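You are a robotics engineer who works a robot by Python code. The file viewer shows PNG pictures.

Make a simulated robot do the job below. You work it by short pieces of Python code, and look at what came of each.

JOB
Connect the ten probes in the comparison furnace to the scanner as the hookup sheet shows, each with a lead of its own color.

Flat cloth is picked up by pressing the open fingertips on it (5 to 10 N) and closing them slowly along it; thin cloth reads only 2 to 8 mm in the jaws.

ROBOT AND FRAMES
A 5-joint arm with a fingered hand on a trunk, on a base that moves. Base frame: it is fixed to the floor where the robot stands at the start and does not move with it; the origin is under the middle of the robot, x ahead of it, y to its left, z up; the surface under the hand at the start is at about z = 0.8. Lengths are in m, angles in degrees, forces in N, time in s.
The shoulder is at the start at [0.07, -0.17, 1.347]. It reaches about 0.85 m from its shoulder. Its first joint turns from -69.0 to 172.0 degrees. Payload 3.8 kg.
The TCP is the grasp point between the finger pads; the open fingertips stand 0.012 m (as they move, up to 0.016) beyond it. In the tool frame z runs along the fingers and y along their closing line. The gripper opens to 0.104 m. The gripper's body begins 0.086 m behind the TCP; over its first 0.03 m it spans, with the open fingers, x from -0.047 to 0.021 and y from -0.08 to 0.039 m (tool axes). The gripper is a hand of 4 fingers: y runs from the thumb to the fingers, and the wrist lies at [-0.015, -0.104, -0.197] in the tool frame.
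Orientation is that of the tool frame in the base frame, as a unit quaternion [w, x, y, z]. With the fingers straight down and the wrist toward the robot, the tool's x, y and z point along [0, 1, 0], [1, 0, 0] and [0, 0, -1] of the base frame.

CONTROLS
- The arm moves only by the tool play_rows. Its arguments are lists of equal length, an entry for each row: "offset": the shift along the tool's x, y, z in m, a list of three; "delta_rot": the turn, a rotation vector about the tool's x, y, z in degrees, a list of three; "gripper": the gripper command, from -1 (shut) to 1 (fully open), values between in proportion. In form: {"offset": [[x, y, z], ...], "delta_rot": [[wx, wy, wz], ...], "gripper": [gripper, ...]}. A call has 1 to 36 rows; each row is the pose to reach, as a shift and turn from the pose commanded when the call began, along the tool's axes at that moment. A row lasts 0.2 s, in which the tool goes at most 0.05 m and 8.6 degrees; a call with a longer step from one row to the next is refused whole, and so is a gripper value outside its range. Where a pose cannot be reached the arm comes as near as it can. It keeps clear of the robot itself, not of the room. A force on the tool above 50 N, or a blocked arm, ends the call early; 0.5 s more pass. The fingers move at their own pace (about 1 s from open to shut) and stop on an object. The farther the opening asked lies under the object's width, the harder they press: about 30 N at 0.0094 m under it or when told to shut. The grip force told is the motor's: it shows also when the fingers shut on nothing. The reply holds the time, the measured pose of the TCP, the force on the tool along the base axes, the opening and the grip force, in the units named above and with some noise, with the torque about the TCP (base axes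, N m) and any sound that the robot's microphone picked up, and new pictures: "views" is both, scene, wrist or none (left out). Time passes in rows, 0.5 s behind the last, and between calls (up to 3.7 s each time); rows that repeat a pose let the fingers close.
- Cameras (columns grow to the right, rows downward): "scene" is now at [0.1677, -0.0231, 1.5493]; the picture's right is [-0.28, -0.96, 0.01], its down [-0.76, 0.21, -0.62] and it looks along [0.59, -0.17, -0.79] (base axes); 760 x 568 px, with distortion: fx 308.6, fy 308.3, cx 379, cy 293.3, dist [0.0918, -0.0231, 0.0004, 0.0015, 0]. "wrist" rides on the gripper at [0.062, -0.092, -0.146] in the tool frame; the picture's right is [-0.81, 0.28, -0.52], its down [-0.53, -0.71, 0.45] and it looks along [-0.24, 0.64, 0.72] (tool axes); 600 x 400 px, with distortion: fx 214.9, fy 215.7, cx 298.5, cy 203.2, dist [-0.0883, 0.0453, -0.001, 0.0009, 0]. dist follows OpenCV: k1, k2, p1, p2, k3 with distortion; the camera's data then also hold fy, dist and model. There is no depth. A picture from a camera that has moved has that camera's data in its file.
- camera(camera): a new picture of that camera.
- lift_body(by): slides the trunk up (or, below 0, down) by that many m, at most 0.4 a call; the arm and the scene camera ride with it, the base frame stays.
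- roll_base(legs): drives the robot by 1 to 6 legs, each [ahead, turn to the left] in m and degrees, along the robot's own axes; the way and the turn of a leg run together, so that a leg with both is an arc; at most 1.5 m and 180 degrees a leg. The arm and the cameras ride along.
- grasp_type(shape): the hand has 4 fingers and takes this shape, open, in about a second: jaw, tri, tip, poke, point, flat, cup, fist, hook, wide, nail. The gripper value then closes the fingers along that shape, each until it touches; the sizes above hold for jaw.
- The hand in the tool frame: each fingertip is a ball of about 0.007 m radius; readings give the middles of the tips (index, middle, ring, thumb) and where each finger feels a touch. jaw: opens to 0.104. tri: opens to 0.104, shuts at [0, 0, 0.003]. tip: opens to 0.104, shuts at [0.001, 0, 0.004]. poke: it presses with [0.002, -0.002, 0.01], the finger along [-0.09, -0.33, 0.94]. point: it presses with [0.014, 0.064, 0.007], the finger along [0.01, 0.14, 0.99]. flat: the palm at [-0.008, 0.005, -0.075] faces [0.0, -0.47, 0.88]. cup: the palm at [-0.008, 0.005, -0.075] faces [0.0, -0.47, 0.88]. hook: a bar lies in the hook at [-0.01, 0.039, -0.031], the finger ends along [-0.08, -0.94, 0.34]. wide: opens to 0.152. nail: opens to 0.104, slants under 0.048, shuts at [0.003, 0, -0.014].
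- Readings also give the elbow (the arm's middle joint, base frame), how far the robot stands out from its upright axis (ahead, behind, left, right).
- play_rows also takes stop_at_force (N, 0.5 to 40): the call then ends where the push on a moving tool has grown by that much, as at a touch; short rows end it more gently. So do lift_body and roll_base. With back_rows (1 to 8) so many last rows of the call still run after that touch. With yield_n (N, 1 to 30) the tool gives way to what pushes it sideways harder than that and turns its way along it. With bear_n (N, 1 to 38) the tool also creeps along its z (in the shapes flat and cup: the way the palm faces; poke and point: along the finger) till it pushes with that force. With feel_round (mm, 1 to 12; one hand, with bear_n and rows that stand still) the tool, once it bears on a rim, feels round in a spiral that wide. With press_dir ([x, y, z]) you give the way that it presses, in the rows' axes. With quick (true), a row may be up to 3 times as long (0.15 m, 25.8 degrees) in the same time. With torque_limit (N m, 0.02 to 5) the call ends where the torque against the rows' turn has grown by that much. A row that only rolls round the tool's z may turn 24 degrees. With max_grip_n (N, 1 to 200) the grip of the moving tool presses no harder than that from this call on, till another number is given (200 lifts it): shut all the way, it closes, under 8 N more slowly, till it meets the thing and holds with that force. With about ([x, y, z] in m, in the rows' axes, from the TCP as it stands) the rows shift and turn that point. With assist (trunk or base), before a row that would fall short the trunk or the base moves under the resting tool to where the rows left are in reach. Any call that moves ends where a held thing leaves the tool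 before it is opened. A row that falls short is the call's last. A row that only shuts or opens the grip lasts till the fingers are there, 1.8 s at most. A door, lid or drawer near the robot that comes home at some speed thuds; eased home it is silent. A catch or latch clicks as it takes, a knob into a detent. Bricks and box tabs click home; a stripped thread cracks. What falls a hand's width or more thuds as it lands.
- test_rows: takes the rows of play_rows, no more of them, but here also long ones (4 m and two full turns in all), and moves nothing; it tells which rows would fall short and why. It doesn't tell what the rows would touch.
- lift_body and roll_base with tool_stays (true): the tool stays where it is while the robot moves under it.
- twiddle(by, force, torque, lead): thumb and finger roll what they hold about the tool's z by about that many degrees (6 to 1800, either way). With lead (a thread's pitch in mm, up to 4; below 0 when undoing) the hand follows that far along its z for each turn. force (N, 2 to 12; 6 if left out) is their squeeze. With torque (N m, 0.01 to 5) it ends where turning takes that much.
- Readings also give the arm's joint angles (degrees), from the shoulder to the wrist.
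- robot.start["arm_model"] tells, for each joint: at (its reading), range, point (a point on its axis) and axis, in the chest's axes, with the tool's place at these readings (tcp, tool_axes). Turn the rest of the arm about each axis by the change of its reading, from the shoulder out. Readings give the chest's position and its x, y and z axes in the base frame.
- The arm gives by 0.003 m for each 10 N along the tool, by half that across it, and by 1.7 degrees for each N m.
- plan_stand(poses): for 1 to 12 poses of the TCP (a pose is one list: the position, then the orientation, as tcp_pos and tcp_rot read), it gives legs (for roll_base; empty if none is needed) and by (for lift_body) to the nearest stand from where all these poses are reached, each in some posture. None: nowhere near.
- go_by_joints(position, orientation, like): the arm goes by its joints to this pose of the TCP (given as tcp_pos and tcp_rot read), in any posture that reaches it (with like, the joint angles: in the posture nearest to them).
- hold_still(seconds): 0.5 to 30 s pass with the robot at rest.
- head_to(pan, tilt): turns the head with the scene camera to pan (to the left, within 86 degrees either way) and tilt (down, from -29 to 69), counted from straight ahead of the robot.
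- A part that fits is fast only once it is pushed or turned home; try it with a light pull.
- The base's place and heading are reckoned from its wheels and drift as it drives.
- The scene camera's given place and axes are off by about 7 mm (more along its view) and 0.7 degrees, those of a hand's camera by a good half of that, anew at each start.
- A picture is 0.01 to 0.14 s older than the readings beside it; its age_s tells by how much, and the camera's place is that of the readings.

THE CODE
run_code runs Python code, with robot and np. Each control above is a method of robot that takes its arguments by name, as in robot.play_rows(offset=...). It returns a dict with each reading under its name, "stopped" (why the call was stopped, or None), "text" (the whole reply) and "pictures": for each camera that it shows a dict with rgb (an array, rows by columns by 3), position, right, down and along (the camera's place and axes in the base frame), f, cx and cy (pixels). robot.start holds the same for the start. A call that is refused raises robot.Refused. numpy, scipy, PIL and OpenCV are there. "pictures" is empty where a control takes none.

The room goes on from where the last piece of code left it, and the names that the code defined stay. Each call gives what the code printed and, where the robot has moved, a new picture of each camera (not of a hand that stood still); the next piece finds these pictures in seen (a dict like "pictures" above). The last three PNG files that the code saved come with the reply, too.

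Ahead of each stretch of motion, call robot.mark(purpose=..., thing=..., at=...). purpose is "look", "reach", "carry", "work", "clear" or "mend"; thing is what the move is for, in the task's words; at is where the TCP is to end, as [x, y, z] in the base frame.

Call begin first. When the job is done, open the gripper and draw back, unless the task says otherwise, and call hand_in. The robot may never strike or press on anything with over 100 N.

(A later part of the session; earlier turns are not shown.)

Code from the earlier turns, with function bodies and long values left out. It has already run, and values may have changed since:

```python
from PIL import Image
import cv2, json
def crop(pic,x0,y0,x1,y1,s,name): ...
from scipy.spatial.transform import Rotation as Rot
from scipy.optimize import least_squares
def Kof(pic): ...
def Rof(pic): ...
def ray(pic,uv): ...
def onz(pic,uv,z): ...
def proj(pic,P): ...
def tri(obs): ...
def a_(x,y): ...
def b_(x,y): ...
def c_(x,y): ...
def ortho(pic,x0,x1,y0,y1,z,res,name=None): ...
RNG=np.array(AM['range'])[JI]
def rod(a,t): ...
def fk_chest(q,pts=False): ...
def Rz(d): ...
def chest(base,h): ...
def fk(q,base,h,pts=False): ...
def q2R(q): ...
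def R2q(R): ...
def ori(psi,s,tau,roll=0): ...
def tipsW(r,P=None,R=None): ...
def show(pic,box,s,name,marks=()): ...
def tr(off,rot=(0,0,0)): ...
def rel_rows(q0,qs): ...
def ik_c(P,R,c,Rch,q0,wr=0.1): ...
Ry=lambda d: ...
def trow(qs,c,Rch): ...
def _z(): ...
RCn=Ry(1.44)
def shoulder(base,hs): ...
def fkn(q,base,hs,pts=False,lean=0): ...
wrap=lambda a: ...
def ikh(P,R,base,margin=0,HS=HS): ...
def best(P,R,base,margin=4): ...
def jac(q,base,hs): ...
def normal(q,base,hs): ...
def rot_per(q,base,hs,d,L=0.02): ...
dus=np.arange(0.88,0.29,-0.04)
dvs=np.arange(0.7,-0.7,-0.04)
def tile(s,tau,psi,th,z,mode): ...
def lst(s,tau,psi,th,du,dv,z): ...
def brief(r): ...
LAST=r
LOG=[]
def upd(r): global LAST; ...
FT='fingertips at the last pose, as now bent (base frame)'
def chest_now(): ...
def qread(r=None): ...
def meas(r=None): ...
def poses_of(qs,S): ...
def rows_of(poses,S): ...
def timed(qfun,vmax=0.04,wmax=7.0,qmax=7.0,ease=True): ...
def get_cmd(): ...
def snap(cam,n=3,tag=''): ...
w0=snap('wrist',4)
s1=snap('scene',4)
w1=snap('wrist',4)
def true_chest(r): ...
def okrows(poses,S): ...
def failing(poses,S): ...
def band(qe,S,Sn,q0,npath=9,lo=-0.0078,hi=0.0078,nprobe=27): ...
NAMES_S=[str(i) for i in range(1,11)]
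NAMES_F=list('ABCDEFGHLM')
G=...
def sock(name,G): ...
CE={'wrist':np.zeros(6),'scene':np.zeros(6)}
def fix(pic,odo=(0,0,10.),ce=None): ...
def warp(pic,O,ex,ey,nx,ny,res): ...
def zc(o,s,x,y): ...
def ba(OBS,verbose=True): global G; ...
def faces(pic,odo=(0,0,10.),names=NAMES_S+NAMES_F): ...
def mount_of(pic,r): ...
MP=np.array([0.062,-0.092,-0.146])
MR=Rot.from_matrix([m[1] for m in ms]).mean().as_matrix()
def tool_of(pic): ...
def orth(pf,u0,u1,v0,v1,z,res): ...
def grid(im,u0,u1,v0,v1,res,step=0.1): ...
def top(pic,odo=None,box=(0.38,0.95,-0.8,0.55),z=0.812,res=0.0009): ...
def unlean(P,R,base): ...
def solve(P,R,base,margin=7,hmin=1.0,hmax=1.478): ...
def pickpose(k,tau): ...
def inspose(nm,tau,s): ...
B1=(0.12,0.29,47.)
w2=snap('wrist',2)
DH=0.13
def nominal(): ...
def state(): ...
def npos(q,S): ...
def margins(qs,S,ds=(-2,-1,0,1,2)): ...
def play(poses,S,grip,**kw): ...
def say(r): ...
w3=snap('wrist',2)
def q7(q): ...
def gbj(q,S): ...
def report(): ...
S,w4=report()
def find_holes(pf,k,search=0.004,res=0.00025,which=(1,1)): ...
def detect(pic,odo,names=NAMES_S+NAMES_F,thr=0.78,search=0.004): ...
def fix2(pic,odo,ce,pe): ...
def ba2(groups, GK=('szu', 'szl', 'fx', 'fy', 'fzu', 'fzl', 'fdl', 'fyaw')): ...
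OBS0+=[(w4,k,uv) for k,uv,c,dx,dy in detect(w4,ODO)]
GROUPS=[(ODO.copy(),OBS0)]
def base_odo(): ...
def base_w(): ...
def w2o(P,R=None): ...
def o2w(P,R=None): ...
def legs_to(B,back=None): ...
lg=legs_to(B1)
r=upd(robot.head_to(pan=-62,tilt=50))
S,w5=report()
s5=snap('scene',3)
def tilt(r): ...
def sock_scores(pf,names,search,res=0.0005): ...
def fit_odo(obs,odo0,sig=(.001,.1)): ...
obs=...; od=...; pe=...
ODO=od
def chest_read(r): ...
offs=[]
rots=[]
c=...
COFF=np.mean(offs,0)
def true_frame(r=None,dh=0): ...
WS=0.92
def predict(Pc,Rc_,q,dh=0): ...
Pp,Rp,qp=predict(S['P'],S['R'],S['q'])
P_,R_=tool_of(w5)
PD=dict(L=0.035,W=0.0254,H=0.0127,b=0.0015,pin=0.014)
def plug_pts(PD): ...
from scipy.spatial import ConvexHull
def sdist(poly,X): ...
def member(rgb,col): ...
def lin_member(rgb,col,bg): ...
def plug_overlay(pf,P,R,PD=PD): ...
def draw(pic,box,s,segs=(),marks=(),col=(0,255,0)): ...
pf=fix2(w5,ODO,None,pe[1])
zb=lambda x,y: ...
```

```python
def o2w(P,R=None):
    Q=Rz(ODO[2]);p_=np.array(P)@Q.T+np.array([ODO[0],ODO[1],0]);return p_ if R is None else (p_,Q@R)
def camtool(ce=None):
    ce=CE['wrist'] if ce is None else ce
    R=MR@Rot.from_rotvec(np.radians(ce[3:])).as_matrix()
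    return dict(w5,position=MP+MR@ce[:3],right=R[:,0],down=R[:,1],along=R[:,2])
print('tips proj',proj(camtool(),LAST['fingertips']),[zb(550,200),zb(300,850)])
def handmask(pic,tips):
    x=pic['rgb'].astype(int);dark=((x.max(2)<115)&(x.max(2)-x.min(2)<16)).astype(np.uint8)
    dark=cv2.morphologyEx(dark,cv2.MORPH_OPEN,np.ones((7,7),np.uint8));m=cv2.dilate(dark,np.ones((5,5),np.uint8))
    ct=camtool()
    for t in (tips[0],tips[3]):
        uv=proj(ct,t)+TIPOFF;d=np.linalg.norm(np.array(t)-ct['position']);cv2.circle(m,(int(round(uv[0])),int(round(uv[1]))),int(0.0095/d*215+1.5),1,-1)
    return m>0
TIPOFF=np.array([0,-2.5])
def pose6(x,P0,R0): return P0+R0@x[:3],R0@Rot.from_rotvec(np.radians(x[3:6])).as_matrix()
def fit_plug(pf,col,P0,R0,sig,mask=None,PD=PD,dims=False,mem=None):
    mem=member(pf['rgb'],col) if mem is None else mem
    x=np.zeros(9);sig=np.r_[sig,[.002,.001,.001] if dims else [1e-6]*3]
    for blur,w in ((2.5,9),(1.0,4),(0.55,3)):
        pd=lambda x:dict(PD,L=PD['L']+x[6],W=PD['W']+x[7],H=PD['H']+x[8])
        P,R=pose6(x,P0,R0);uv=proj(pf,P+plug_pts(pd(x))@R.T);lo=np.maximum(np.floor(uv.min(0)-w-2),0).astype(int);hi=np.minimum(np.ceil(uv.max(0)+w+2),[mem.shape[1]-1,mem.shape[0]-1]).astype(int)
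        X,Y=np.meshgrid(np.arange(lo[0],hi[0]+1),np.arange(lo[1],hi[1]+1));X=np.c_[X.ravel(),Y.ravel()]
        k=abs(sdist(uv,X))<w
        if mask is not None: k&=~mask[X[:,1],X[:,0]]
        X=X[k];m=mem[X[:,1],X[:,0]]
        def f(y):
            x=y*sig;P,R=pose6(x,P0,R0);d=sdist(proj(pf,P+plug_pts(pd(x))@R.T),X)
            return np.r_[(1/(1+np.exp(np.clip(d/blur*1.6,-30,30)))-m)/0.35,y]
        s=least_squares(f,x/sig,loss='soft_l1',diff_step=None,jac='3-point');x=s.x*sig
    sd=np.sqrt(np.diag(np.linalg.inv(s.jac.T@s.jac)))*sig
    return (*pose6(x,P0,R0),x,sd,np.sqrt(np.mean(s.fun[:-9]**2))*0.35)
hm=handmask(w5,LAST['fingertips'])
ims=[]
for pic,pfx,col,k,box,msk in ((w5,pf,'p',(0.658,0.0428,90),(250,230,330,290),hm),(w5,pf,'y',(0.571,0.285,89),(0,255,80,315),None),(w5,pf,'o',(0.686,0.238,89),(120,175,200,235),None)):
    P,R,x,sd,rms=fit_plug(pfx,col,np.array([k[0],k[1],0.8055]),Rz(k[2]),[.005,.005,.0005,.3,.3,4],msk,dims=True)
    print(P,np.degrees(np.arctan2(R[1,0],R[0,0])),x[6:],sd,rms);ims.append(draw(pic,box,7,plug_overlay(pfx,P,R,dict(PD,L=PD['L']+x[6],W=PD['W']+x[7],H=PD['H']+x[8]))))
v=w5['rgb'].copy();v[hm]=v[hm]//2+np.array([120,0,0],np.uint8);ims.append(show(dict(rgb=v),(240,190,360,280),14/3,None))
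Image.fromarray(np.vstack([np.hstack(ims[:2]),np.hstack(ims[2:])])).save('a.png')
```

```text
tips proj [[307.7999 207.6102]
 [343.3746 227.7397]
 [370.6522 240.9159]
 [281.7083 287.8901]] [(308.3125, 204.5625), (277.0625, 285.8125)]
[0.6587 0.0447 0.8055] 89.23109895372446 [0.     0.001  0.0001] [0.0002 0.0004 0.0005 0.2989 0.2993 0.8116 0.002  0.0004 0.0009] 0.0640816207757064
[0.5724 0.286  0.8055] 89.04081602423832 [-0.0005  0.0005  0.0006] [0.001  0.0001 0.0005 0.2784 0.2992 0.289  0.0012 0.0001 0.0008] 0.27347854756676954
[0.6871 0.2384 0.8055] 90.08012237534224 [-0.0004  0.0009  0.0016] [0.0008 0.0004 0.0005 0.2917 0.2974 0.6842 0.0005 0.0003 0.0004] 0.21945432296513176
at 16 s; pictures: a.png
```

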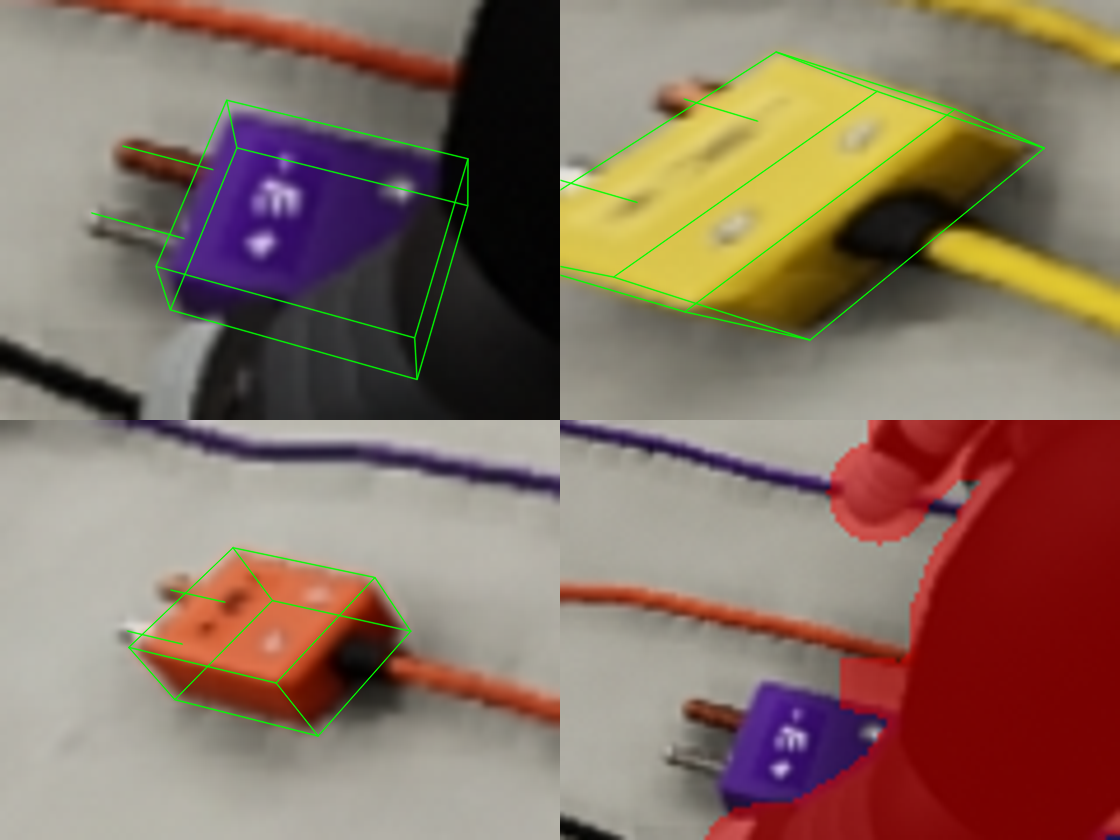

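```python
def fit_plug(pf,col,P0,R0,sig,mask=None,dil=0.7,mem=None,pts=()):
    mem=member(pf['rgb'],col) if mem is None else mem
    x=np.zeros(6);sig=np.array(sig,float);V=plug_pts(PD)
    for blur,w in ((2.5,9),(1.0,4),(0.55,3)):
        P,R=pose6(x,P0,R0);uv=proj(pf,P+V@R.T);lo=np.maximum(np.floor(uv.min(0)-w-2),0).astype(int);hi=np.minimum(np.ceil(uv.max(0)+w+2),[mem.shape[1]-1,mem.shape[0]-1]).astype(int)
        X,Y=np.meshgrid(np.arange(lo[0],hi[0]+1),np.arange(lo[1],hi[1]+1));X=np.c_[X.ravel(),Y.ravel()]
        k=abs(sdist(uv,X)-dil)<w
        if mask is not None: k&=~mask[X[:,1],X[:,0]]
        X=X[k];m=mem[X[:,1],X[:,0]]
        def f(y):
            x=y*sig;P,R=pose6(x,P0,R0);d=sdist(proj(pf,P+V@R.T),X)-dil
            ex=[(proj(pf,P+R@np.array(a))-b)/0.15 for a,b in pts]
            return np.r_[(1/(1+np.exp(np.clip(d/blur*1.6,-30,30)))-m)/0.35,np.ravel(ex),y]
        s=least_squares(f,x/sig,loss='soft_l1',jac='3-point');x=s.x*sig
    sd=np.sqrt(np.diag(np.linalg.inv(s.jac.T@s.jac)))*sig
    return (*pose6(x,P0,R0),x,sd,np.sqrt(np.mean(s.fun[:-6]**2))*0.35)
heading=lambda R:np.degrees(np.arctan2(R[1,0],R[0,0]))
Pp,Rp,x,sd,rms=fit_plug(pf,'p',np.array([0.658,0.0428,0.8055]),Rz(90),[.005,.005,.0003,.2,.2,4],hm,dil=1.0);print(Pp,heading(Rp),sd,rms)
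Image.fromarray(draw(w5,(250,230,330,290),10,plug_overlay(pf,Pp,Rp))).save('a.png')
def solve_true(Pt,Rt,q0,dh=None,wrot=(1,1,1),dh0=0):
    # world target -> true joints (and trunk change); with dh fixed the position is kept and the turn is least
    Po,Ro=w2o(Pt,Rt);wrot=np.array(wrot,float)
    def f(x):
        c,Rch=true_frame(dh=x[5] if dh is None else dh);p1,R1=fk_chest(x[:5])
        return np.r_[c+Rch@p1-Po,0.03*wrot*Rot.from_matrix(Ro.T@Rch@R1).as_rotvec()]
    s=least_squares(f,np.r_[q0,dh0],x_scale=[1]*5+[0.01],xtol=1e-12,ftol=1e-14,gtol=1e-14)
    return s.x[:5],(s.x[5] if dh is None else dh),s.fun[:3],np.degrees(s.fun[3:]/0.03/wrot)
def cmd_for(qtrue,dh=0):
    c,Rch=true_frame(dh=dh);p1,R1=fk_chest(qtrue);P,R=c+Rch@p1,Rch@R1
    n,_=normal(qtrue,(0,0,0),1.3);M=Rch@RCn.T;npp,nr=M@n[:3],M@n[3:]
    cn,Rn=nominal();cn=cn+[0,0,dh]
    def f(x):
        p2,R2=fk_chest(x[:5]);Rd=Rot.from_rotvec(x[5]*nr/WS**2).as_matrix()@R
        return np.r_[cn+Rn@p2-P-x[5]*npp,0.3*Rot.from_matrix(Rn@R2@Rd.T).as_rotvec()]
    s=least_squares(f,np.r_[qtrue,0],x_scale=[1]*5+[0.01],xtol=1e-12,ftol=1e-14,gtol=1e-14)
    return s.x[:5],abs(s.x[5])*np.linalg.norm(npp),np.linalg.norm(s.fun)
TIPC=np.array([0.0005,0,0.0045]);GRIPX=0.019
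def grasp_pose(Pp,Rp,s,tau,zball):
    R=ori(heading(Rp),s,tau);c=Pp-Rp[:,0]*GRIPX;c[2]=zball;return c-R@TIPC,R
Pt,Rt=grasp_pose(np.array([0.658,0.0435,0.8055]),Rz(89.7),'A',35,0.807)
qtr,dh,e1,e2=solve_true(Pt,Rt,qread());print(Pt,qtr,qread(),dh,e1,e2)
qn,lam,res=cmd_for(qtr,dh);print(qn,S['q'],lam,res)
print('now',o2w(P_),Rot.from_matrix(Rt.T@o2w(P_,R_)[1]).as_rotvec(degrees=True))
Pi,Ri=inspose('M',35,'A');qi,dhi,_,_=solve_true(Pi,Ri,c['q'] if isinstance(c,dict) else np.array([-15.8,48.4,73,-69,158.7]),dh0=-0.1);print(qi,dhi,cmd_for(qi,dhi))
qs=timed(lambda t:S['q']+(qn-S['q'])*t,vmax=0.008,wmax=1.5,qmax=2);print(len(qs),[p_[0] for p_ in poses_of(qs,S)],margins(qs,S))
```

```text
[0.6582 0.0437 0.8055] 89.32683664373133 [0.0001 0.0002 0.0003 0.1997 0.2002 0.7795] 0.06522745069589508
[0.6579 0.0215 0.8104] [-28.3053  40.3369  30.6425  42.6144  94.8612] [-28.6  41.   30.5  44.8  95.3] -0.02201602960505534 [-0.  0.  0.] [-0.  0. -0.]
[-30.3502  42.0194  32.1532  42.8747  98.4247] [-30.5153  42.7795  31.4603  45.5924  99.0201] 0.03916593898446808 3.208692024538328e-16
now [0.6623 0.0221 0.8411] [ 0.2423  1.4151 -1.2218]
[-17.5228  49.9335  79.8983 -77.7088 160.7403] -0.11344098492769925 (array([-11.16  ,  47.9153,  66.2111, -67.8386, 155.5877]), np.float64(0.005651302288633888), np.float64(8.703133494975485e-16))
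2 [array([ 0.6315, -0.1036,  0.8681]), array([ 0.6301, -0.1033,  0.8633])] {-2: [], -1: [], 0: [], 1: [], 2: []}
at 16 s; pictures: scene, wrist, a.png
```

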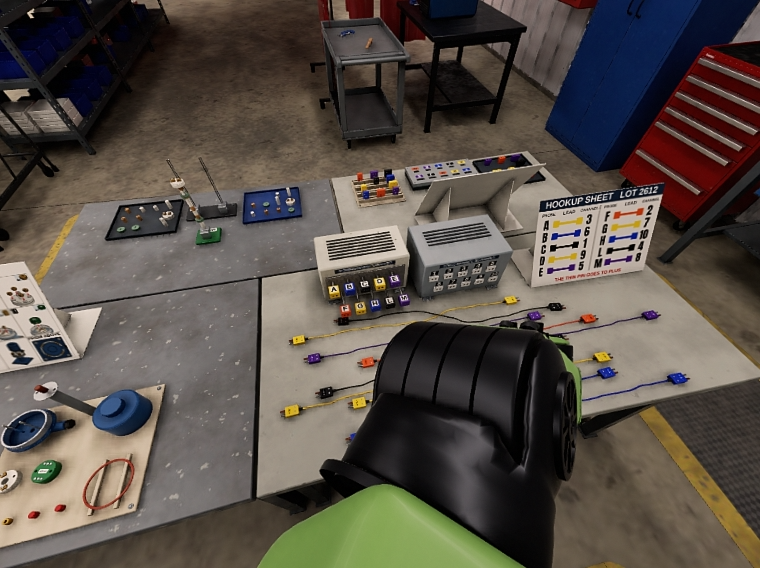

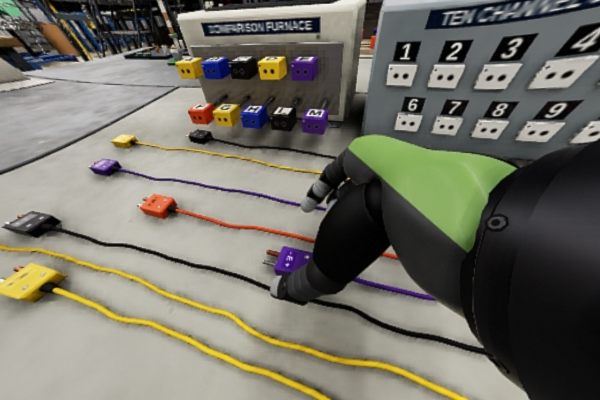

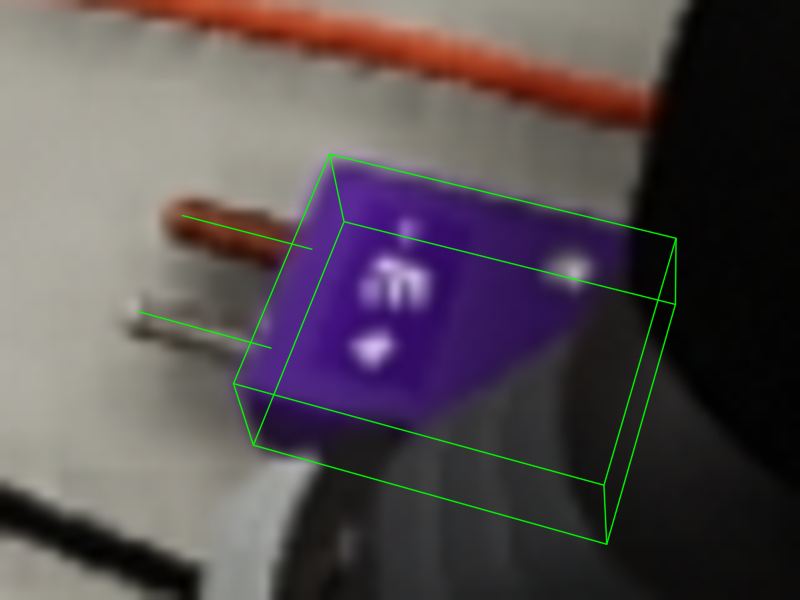

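```python
qs=[S['q']+(qn-S['q'])*t for t in (0.3,0.7,1.0)]
r=play(poses_of(qs,S),S,[-0.05,-0.37,-0.37]);say(r)
S,w6=report()
def locate(pics,search=0.005,thr=0.75,names=NAMES_S+NAMES_F,od=None,commit=True):
    global ODO
    od=ODO.copy() if od is None else od;od0=od.copy()
    for it in range(2):
        obs=[(pic,k,uv) for pic in pics for k,uv,c,dx,dy in detect(pic,od,names,thr,search if it==0 else 0.003)]
        od,pe,rms=fit_odo(obs,od0)
    used=[];[used.append(o[0]) for o in obs if not any(o[0] is x for x in used)]
    print('locate n',len(obs),'odo',od.round(4),'rms %.2f'%rms,'pe',np.round(pe*[1e3,1e3,1e3,1,1,1],2).tolist())
    if commit: ODO=od
    return [fix2(x,od,None,pe[[i for i,y in enumerate(used) if y is x][0]]) if any(y is x for y in used) else fix(x,od) for x in pics],obs
def tool_w(pf):
    ct=camtool();R=Rof(pf)@Rof(ct).T;return pf['position']-R@ct['position'],R
(pf,),obs=locate([w6]);P_,R_=tool_w(pf);print(P_,Rot.from_matrix(Rt.T@R_).as_rotvec(degrees=True),Pt)
hm=handmask(w6,LAST['fingertips'])
Pp,Rp,x,sd,rms=fit_plug(pf,'p',Pp,Rp,[.005,.005,.0003,.2,.2,2],hm,dil=1.0);print(Pp,heading(Rp),sd,rms)
Image.fromarray(draw(w6,(250,200,350,290),9,plug_overlay(pf,Pp,Rp),[(proj(camtool(),LAST['fingertips']),(255,0,0))])).save('a.png')
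```

```text
clock: 17.8 | tcp_pos: [0.6473, -0.1193, 0.8334] | wrist_force: [-0.8, -0.2, -0.2] | ft_torque: [-0.01, 0.0, 0.0] | grip_width: 0.0258 | finger_force: 13.1 | fingertips: [[0.0022, 0.0068, 0.0007], [-0.0094, -0.0039, -0.0509], [-0.0253, -0.007, -0.0589], [0.0006, -0.009, -0.0015]] | joint angles: [-28.3, 40.1, 0.0, 31.4, 0.0, 42.0, 94.6] | joints allow a turn about the tool's z of: [0.0, 0.0] | robot x, y, heading: [0.1634, 0.2557, 38.0] | chest position: [0.1997, 0.2082, 1.4798] | stops so far: 2 | stopped in row 3: the arm was blocked; the commanded pose is now the measured one
cmd [ 0.6296 -0.1009  0.8636] q [-30.5  42.   32.6  42.6  98.4] res [ 0.4 -0.4 -0.6] | cmd-true mm [-17.4  16.8  31.7] deg [-0.44 -0.39 -0.54] dq [ 2.2 -1.9 -1.2 -0.6 -3.8] n [-0.46  0.46  0.76]
locate n 16 odo [ 0.001   0.0166 11.0411] rms 0.04 pe [[0.0, 0.0, -1.04, 0.01, 0.08, -0.0]]
[0.6584 0.025  0.8307] [0.2581 0.0481 0.0389] [0.6579 0.0215 0.8104]
[0.6587 0.0437 0.8055] 88.80448458978178 [0.0001 0.0003 0.0003 0.1998 0.1997 0.8372] 0.06878578885576768
at 18 s; pictures: scene, wrist, a.png
```

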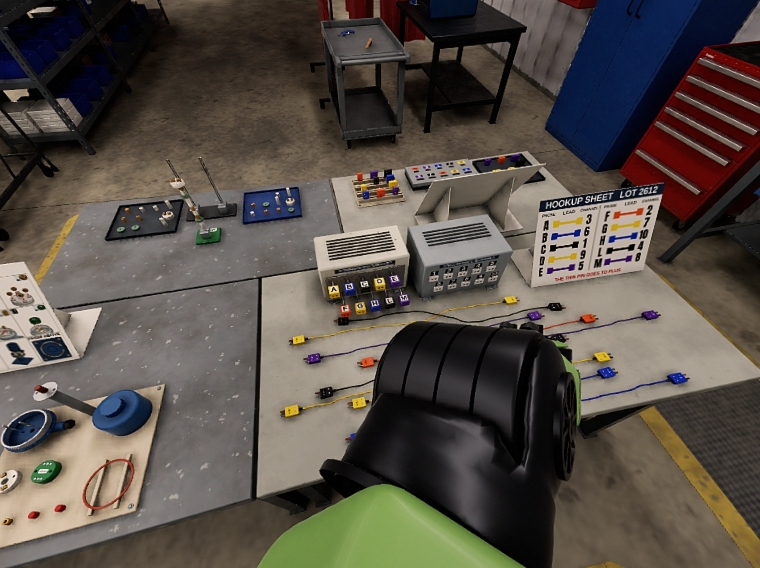

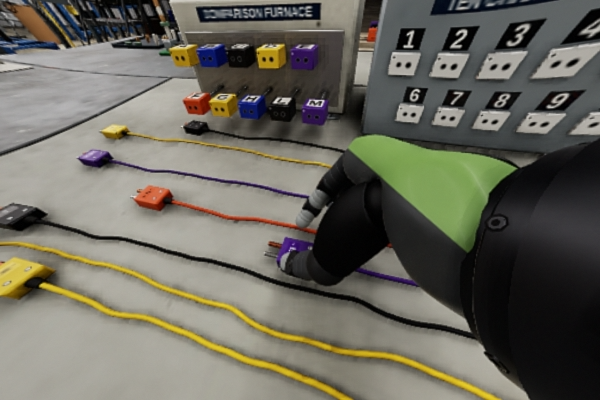

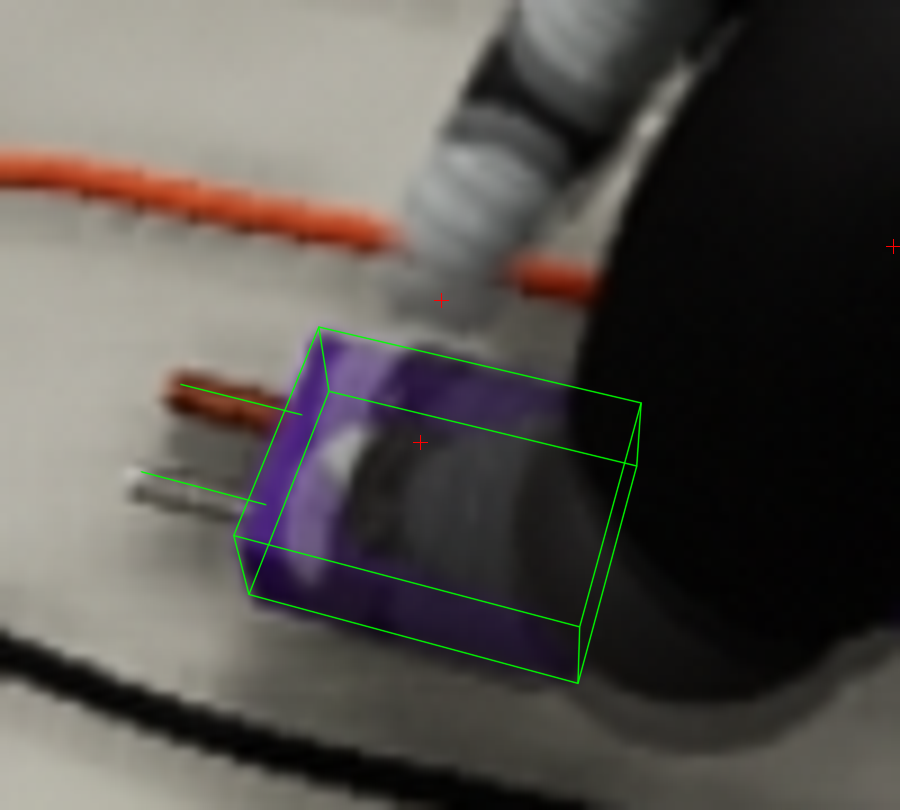

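```python
w7=snap('wrist',2);(pf,),obs=locate([w7]);P_,R_=tool_w(pf);print(P_,Rot.from_matrix(Rt.T@R_).as_rotvec(degrees=True),Pt)
t=robot.test_rows(offset=[[0,0,0]],delta_rot=[[0,0,0]],gripper=[0]);print((np.array(t[FT])-S['P'])@S['R'])
Image.fromarray(draw(w7,(250,200,350,290),8,plug_overlay(pf,Pp,Rp))).save('a.png')
TILT=np.array([2.25,0.0])
def lean_T(t):
    L=Rot.from_rotvec(np.radians([t[0],t[1],0])).as_matrix();return L,np.array([0,0,0.003])
def solve(P,R,base,margin=7,hmin=1.0,hmax=1.478,t=None,svmin=0.085):
    t=TILT if t is None else t;L,o=lean_T(t);Rb=Rz(base[2]);Pl=L.T@(Rb.T@(P-np.array([base[0],base[1],0]))-o);Rl=L.T@Rb.T@R;out=[]
    for h,q,m,g in ikh(Pl,Rl,(0,0,0),margin):
        if not hmin<=h<=hmax: continue
        _,_,pts=fkn(q,(0,0,0),h,True)
        if pts[2][2]<1.0: continue
        nb,sv=normal(q,(0,0,0),h)
        if sv<svmin: continue
        lam=[]
        for tt in (t,(0,1.45)):
            dl=np.radians([tt[0],tt[1],0]);g_=nb[:3]@(np.cross(dl,Pl)+o)+nb[3:]@dl
            lam.append(abs(g_)*np.linalg.norm(nb[:3])/(nb[:3]@nb[:3]+nb[3:]@nb[3:]/WS**2))
        n=np.r_[Rb@nb[:3],Rb@nb[3:]]
        out.append(dict(h=h,q=q,m=m,n=n,sv=sv,lam=lam[0],lamf=lam[1],elbow=Rb@pts[2]+[base[0],base[1],0],ru=np.degrees(abs(n[0])*0.02/np.linalg.norm(n[3:])),rz=np.degrees(abs(n[2])*0.02/np.linalg.norm(n[3:]))))
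    return out
print(solve(Pt,Rt,base_w()))
def tile(s,tau,psi,th,z,key,vmax):
    R=ori(psi,s,tau);im=np.zeros((len(dus),len(dvs),3),np.uint8)+40
    for i,x in enumerate(dus):
        for j,y in enumerate(dvs):
            if np.hypot(x,y)>1.05: continue
            so=solve(np.array([x,y,z]),R,(0,0,th))
            if so: im[i,j]=cv2.applyColorMap(np.uint8([[np.clip(min(a[key] for a in so)/vmax,0,1)*255]]),cv2.COLORMAP_JET)[0,0,::-1]
    im=cv2.resize(im,None,fx=7,fy=7,interpolation=cv2.INTER_NEAREST)
    cv2.line(im,(int(18*7),0),(int(18*7),200),(255,255,255),1);k=int(((0.88-0.72)/0.04+.5)*7);cv2.line(im,(0,k),(400,k),(255,255,255),1)
    cv2.putText(im,f'{s} t{tau} psi{psi} th{th}',(2,100),0,0.4,(255,255,255),1)
    return np.pad(im,((2,2),(2,2),(0,0)))
ths=[20,35,50,65,80,95]
Image.fromarray(np.vstack([np.hstack([tile(s,tau,psi,th,z,'lam',0.05) for th in ths]) for s,tau,psi,z in (('A',35,90,0.81),('A',35,0,0.87),('B',35,-90,0.81),('B',20,0,0.87),('B',35,0,0.87),('B',50,0,0.87))])).save('b.png')
```

```text
locate n 16 odo [ 0.001   0.0165 11.0457] rms 0.04 pe [[-0.0, -0.0, -1.05, 0.01, 0.08, 0.0]]
[0.6583 0.025  0.8306] [0.2544 0.0391 0.0387] [0.6579 0.0215 0.8104]
[[-0.0014  0.0225  0.0047]
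 [-0.0096 -0.0044 -0.0473]
 [-0.0257 -0.007  -0.0536]
 [-0.0012 -0.0243  0.0034]]
[{'h': np.float64(1.4542990426397562), 'q': array([-28.311 ,  40.4138,  30.0907,  43.1557,  94.9294]), 'm': np.float64(28.09068920055546), 'n': array([ 0.5059, -0.3689, -0.7387,  0.1343,  0.1191,  0.1737]), 'sv': np.float64(0.14980744271734853), 'lam': np.float64(0.03965945184344805), 'lamf': np.float64(0.0009098840406444373), 'elbow': array([0.3905, 0.025 , 1.2128]), 'ru': np.float64(2.320624700677934), 'rz': np.float64(3.388766049083122)}]
at 18 s; pictures: scene, wrist, a.png, b.png
```

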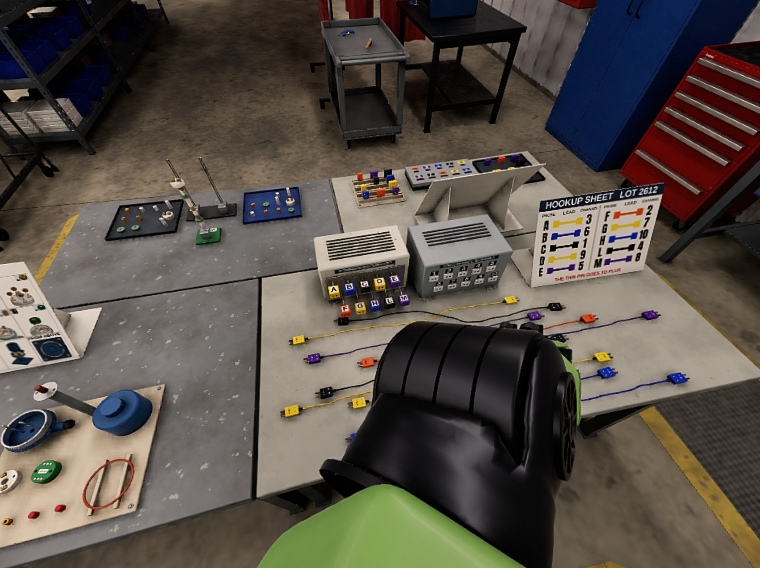

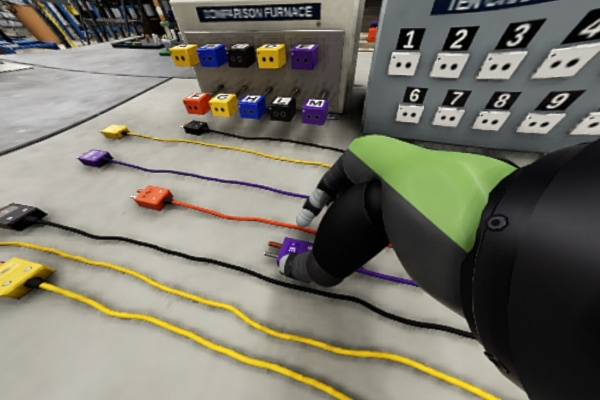

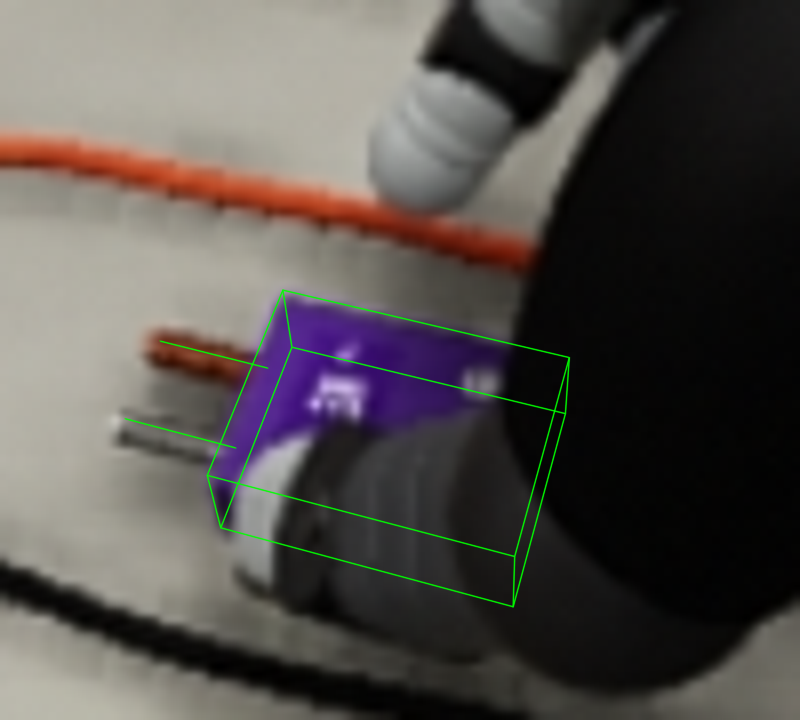

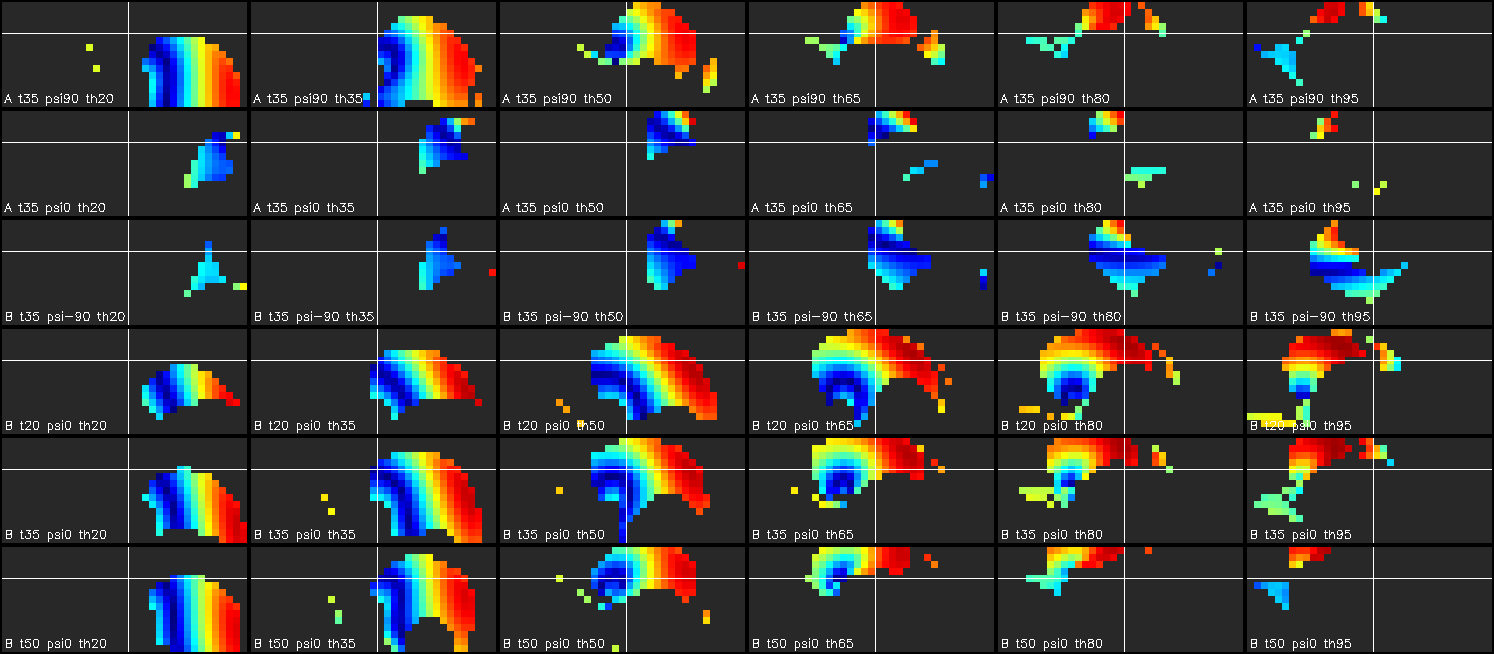

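```python
def lift(by,**kw):
    global DH
    z0=LAST['chest position'][2];r=upd(robot.lift_body(by=float(by),**kw))
    DH+=by if not r['stopped'] else r['chest position'][2]-z0
    return r
r=lift(-0.0205,stop_at_force=3);say(r)
S,w8=report();(pf,),obs=locate([w8]);P_,R_=tool_w(pf);print(P_,Rot.from_matrix(Rt.T@R_).as_rotvec(degrees=True),Pt)
Image.fromarray(draw(w8,(250,190,350,280),8,plug_overlay(pf,Pp,Rp),[(proj(camtool(),LAST['fingertips']),(255,0,0))])).save('a.png')
```

```text
clock: 20.4 | tcp_pos: [0.6478, -0.1175, 0.8143] | wrist_force: [0.6, 0.0, 0.1] | ft_torque: [0.03, 0.01, 0.02] | grip_width: 0.0323 | finger_force: 0.0 | fingertips: [[-0.0001, 0.0232, 0.0039], [-0.0088, -0.0034, -0.0482], [-0.0245, -0.0068, -0.0544], [0.0007, -0.0242, 0.0031]] | joint angles: [-28.3, 40.1, 0.0, 31.6, 0.0, 41.8, 94.6] | robot x, y, heading: [0.1634, 0.2557, 38.0] | chest position: [0.1983, 0.2075, 1.4621] | stops so far: 2 | stopped: the force on the tool changed by as much as was asked; the commanded pose is now the measured one
cmd [ 0.6287 -0.1004  0.8425] q [-30.2  41.6  32.3  42.7  98. ] res [-0.2  0.2  0.4] | cmd-true mm [-18.4  15.7  30.2] deg [-0.41 -0.48 -0.45] dq [ 1.9 -1.5 -0.7 -0.9 -3.4] n [-0.45  0.46  0.76]
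locate n 15 odo [ 0.001   0.0151 11.1325] rms 0.05 pe [[0.0, -0.0, -0.62, 0.08, 0.03, 0.0]]
[0.6583 0.0263 0.8117] [0.2788 0.0562 0.0312] [0.6579 0.0215 0.8104]
at 20 s; pictures: scene, wrist, a.png
```

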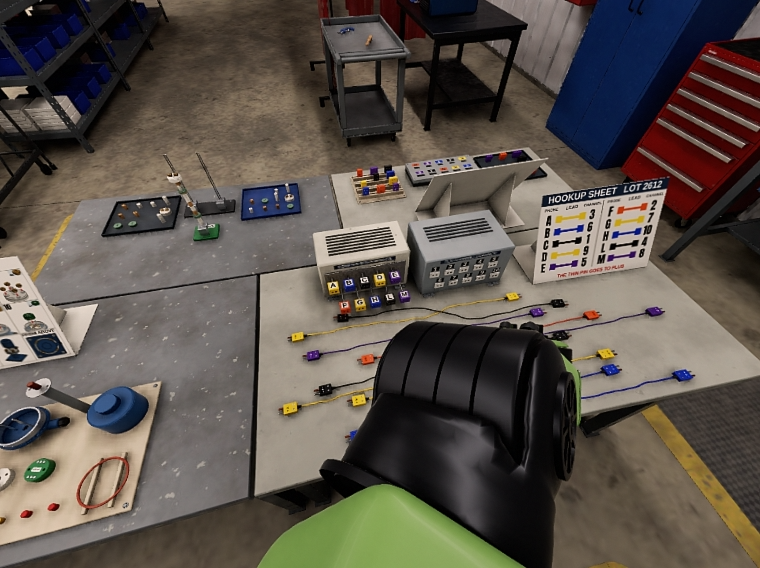

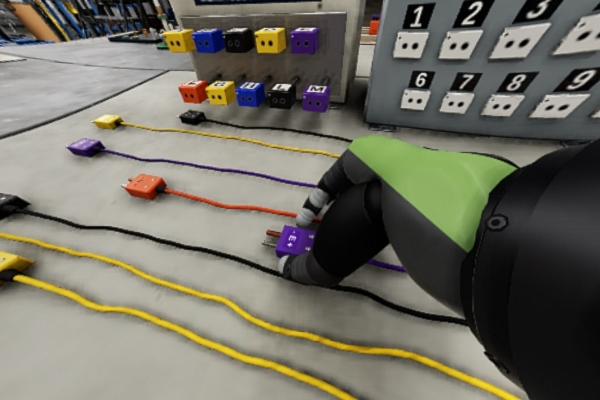

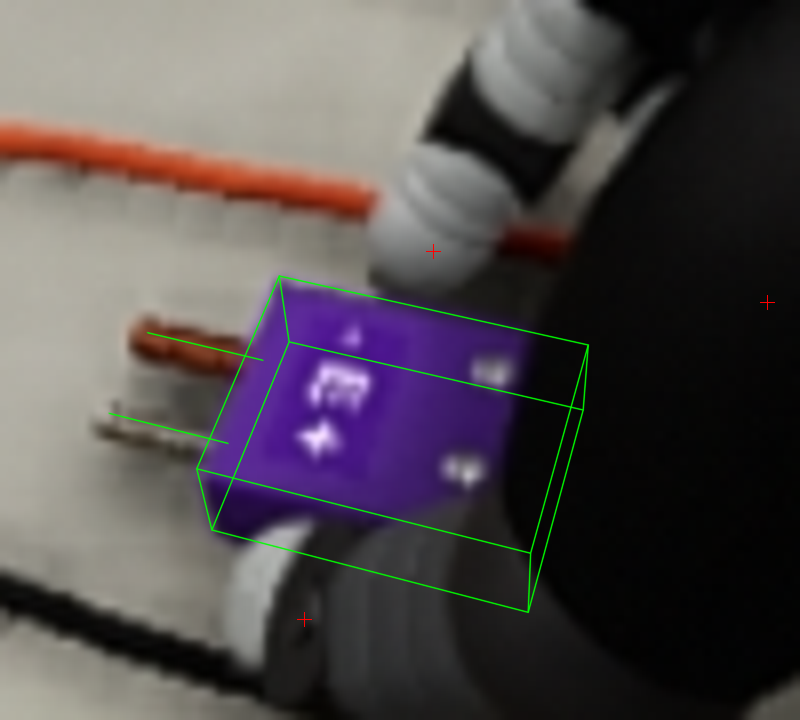

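```python
r=upd(robot.play_rows(offset=[[0,0,0]],delta_rot=[[0,0,0]],gripper=[-1]));say(r)
S,w9=report();(pf9,),obs=locate([w9]);P_,R_=tool_w(pf9);print(P_,Rot.from_matrix(Rt.T@R_).as_rotvec(degrees=True),Pt)
Image.fromarray(draw(w9,(250,190,350,280),8,plug_overlay(pf9,Pp,Rp),[(proj(camtool(),LAST['fingertips']),(255,0,0))])).save('a.png')
```

```text
clock: 22.2 | tcp_pos: [0.6486, -0.1155, 0.8127] | wrist_force: [-0.6, -0.2, 0.0] | mean force: [-0.11, -0.16, -0.03] | ft_torque: [-0.02, 0.01, 0.02] | grip_width: 0.0175 | finger_force: 29.7 | fingertips: [[0.0001, 0.0159, 0.0047], [-0.008, -0.0032, -0.0573], [-0.0251, -0.004, -0.0649], [-0.0001, -0.0178, 0.0033]] | touch: [[0.0001, 0.0118, 0.0048], -, -, [-0.0001, -0.0124, 0.0024]] | joint angles: [-28.3, 40.1, 0.0, 31.7, 0.0, 41.5, 94.6] | joints allow a turn about the tool's z of: [0.0, 0.0] | robot x, y, heading: [0.1634, 0.2557, 38.0] | chest position: [0.198, 0.2076, 1.4621] | stops so far: 3 | stopped in row 1: the arm was blocked; the commanded pose is now the measured one
cmd [ 0.629  -0.0991  0.843 ] q [-30.4  41.7  32.8  42.4  98.1] res [-0.1  0.1  0.2] | cmd-true mm [-18.9  15.8  31.3] deg [-0.28 -0.3  -0.39] dq [ 2.1 -1.6 -1.1 -0.9 -3.5] n [-0.46  0.46  0.76]
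locate n 15 odo [ 0.001   0.0163 11.0283] rms 0.04 pe [[-0.0, 0.0, -0.94, 0.06, 0.07, -0.0]]
[0.6587 0.0276 0.8107] [0.1563 0.0066 0.0283] [0.6579 0.0215 0.8104]
at 22 s; pictures: scene, wrist, a.png
```

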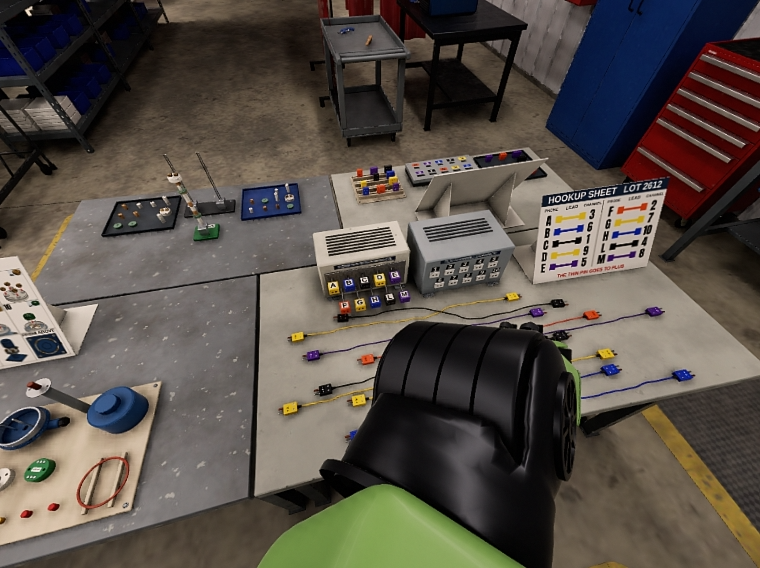

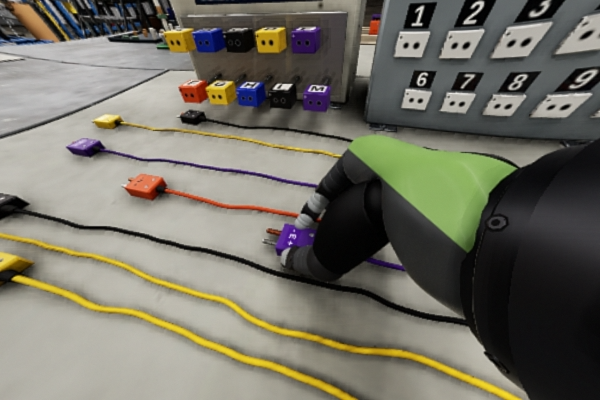

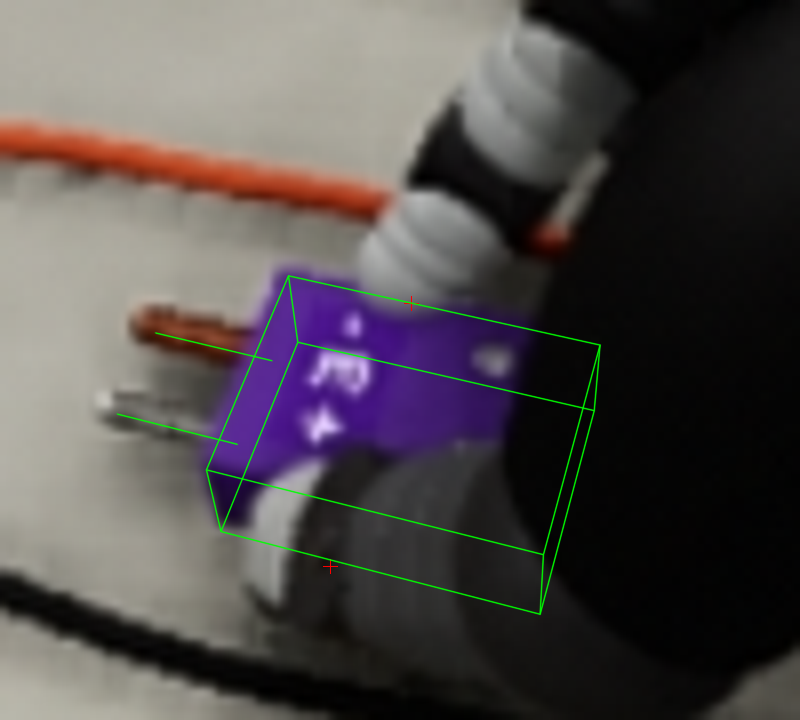

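```python
def pf_of(pic,od):
    (x,),_=locate([pic],od=np.array(od,float),commit=False);return x
O0=GROUPS[0][0];O1=GROUPS[1][0]
VW={n:pf_of(x,o) for n,x,o in (('w0',w0,O0),('w1',w1,O0),('w2',w2,O0),('s1',s1,O0),('w5',w5,O1),('w8',w8,O1))}
for k,col,g in (('oL','o',(0.687,0.238,90)),('y3L','y',(0.572,0.286,89)),('p2L','p',(0.658,0.044,89)),('p1L','p',(0.736,0.397,88))):
    for n,pfx in VW.items():
        uv=proj(pfx,[g[0],g[1]-0.017,0.8055])
        if not(12<uv[0]<pfx['rgb'].shape[1]-12 and 12<uv[1]<pfx['rgb'].shape[0]-12): continue
        msk=handmask(pfx,pfx['read']['fingertips']) if (k=='p2L' and n in('w5','w8')) else None
        P,R,x,sd,rms=fit_plug(pfx,col,np.array([g[0],g[1],0.8055]),Rz(g[2]),[.005,.005,1e-5,.01,.01,2],msk,dil=0.6)
        d=P-R[:,0]*0.0175-pfx['position'];print(k,n,P[:2],round(heading(R),1),'per mm down',(d[:2]/-d[2]).round(2),round(rms,2))
```

```text
locate n 14 odo [0.0031 0.0147 9.5201] rms 0.04 pe [[-0.0, 0.0, 0.41, -0.03, -0.03, -0.0]]
locate n 17 odo [0.0038 0.0139 9.4727] rms 0.05 pe [[0.0, 0.0, 0.48, 0.13, -0.01, -0.0]]
locate n 17 odo [0.0044 0.0123 9.6111] rms 0.07 pe [[0.0, -0.0, -0.32, -0.05, -0.01, 0.0]]
locate n 14 odo [0.0033 0.0136 9.5189] rms 0.06 pe [[-0.0, -0.0, 0.19, -0.0, -0.01, -0.0]]
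locate n 16 odo [-0.      0.016  11.0583] rms 0.04 pe [[0.0, -0.0, -0.43, -0.06, 0.05, 0.0]]
locate n 15 odo [ 0.001   0.0151 11.1326] rms 0.05 pe [[0.0, -0.0, -0.61, 0.08, 0.03, 0.0]]
oL w0 [0.6876 0.2392] 89.2 per mm down [0.63 1.01] 0.18
oL s1 [0.6876 0.2379] 89.7 per mm down [0.69 0.27] 0.18
oL w5 [0.6873 0.2387] 89.2 per mm down [0.64 1.27] 0.22
oL w8 [0.6876 0.2392] 88.7 per mm down [0.77 1.43] 0.24
y3L s1 [0.5743 0.2862] 87.9 per mm down [0.54 0.33] 0.28
y3L w5 [0.5722 0.2866] 89.3 per mm down [0.02 1.53] 0.27
p2L w0 [0.6586 0.0451] 89.7 per mm down [0.55 0.48] 0.08
p2L w1 [0.6583 0.0455] 89.4 per mm down [0.48 0.74] 0.13
p2L w2 [0.6582 0.0455] 89.2 per mm down [0.36 0.55] 0.1
p2L s1 [0.6593 0.0428] 89.2 per mm down [0.65 0.01] 0.13
p2L w5 [0.6586 0.0441] 89.0 per mm down [0.48 0.23] 0.06
p2L w8 [0.6591 0.0442] 88.8 per mm down [0.59 0.21] 0.09
p1L s1 [0.7385 0.3973] 88.2 per mm down [0.76 0.48] 0.13
p1L w5 [0.7391 0.3985] 84.7 per mm down [0.91 2.13] 0.27
p1L w8 [0.739  0.3991] 85.6 per mm down [1.08 2.44] 0.27
at 22 s; pictures: none, as the robot has not moved
```

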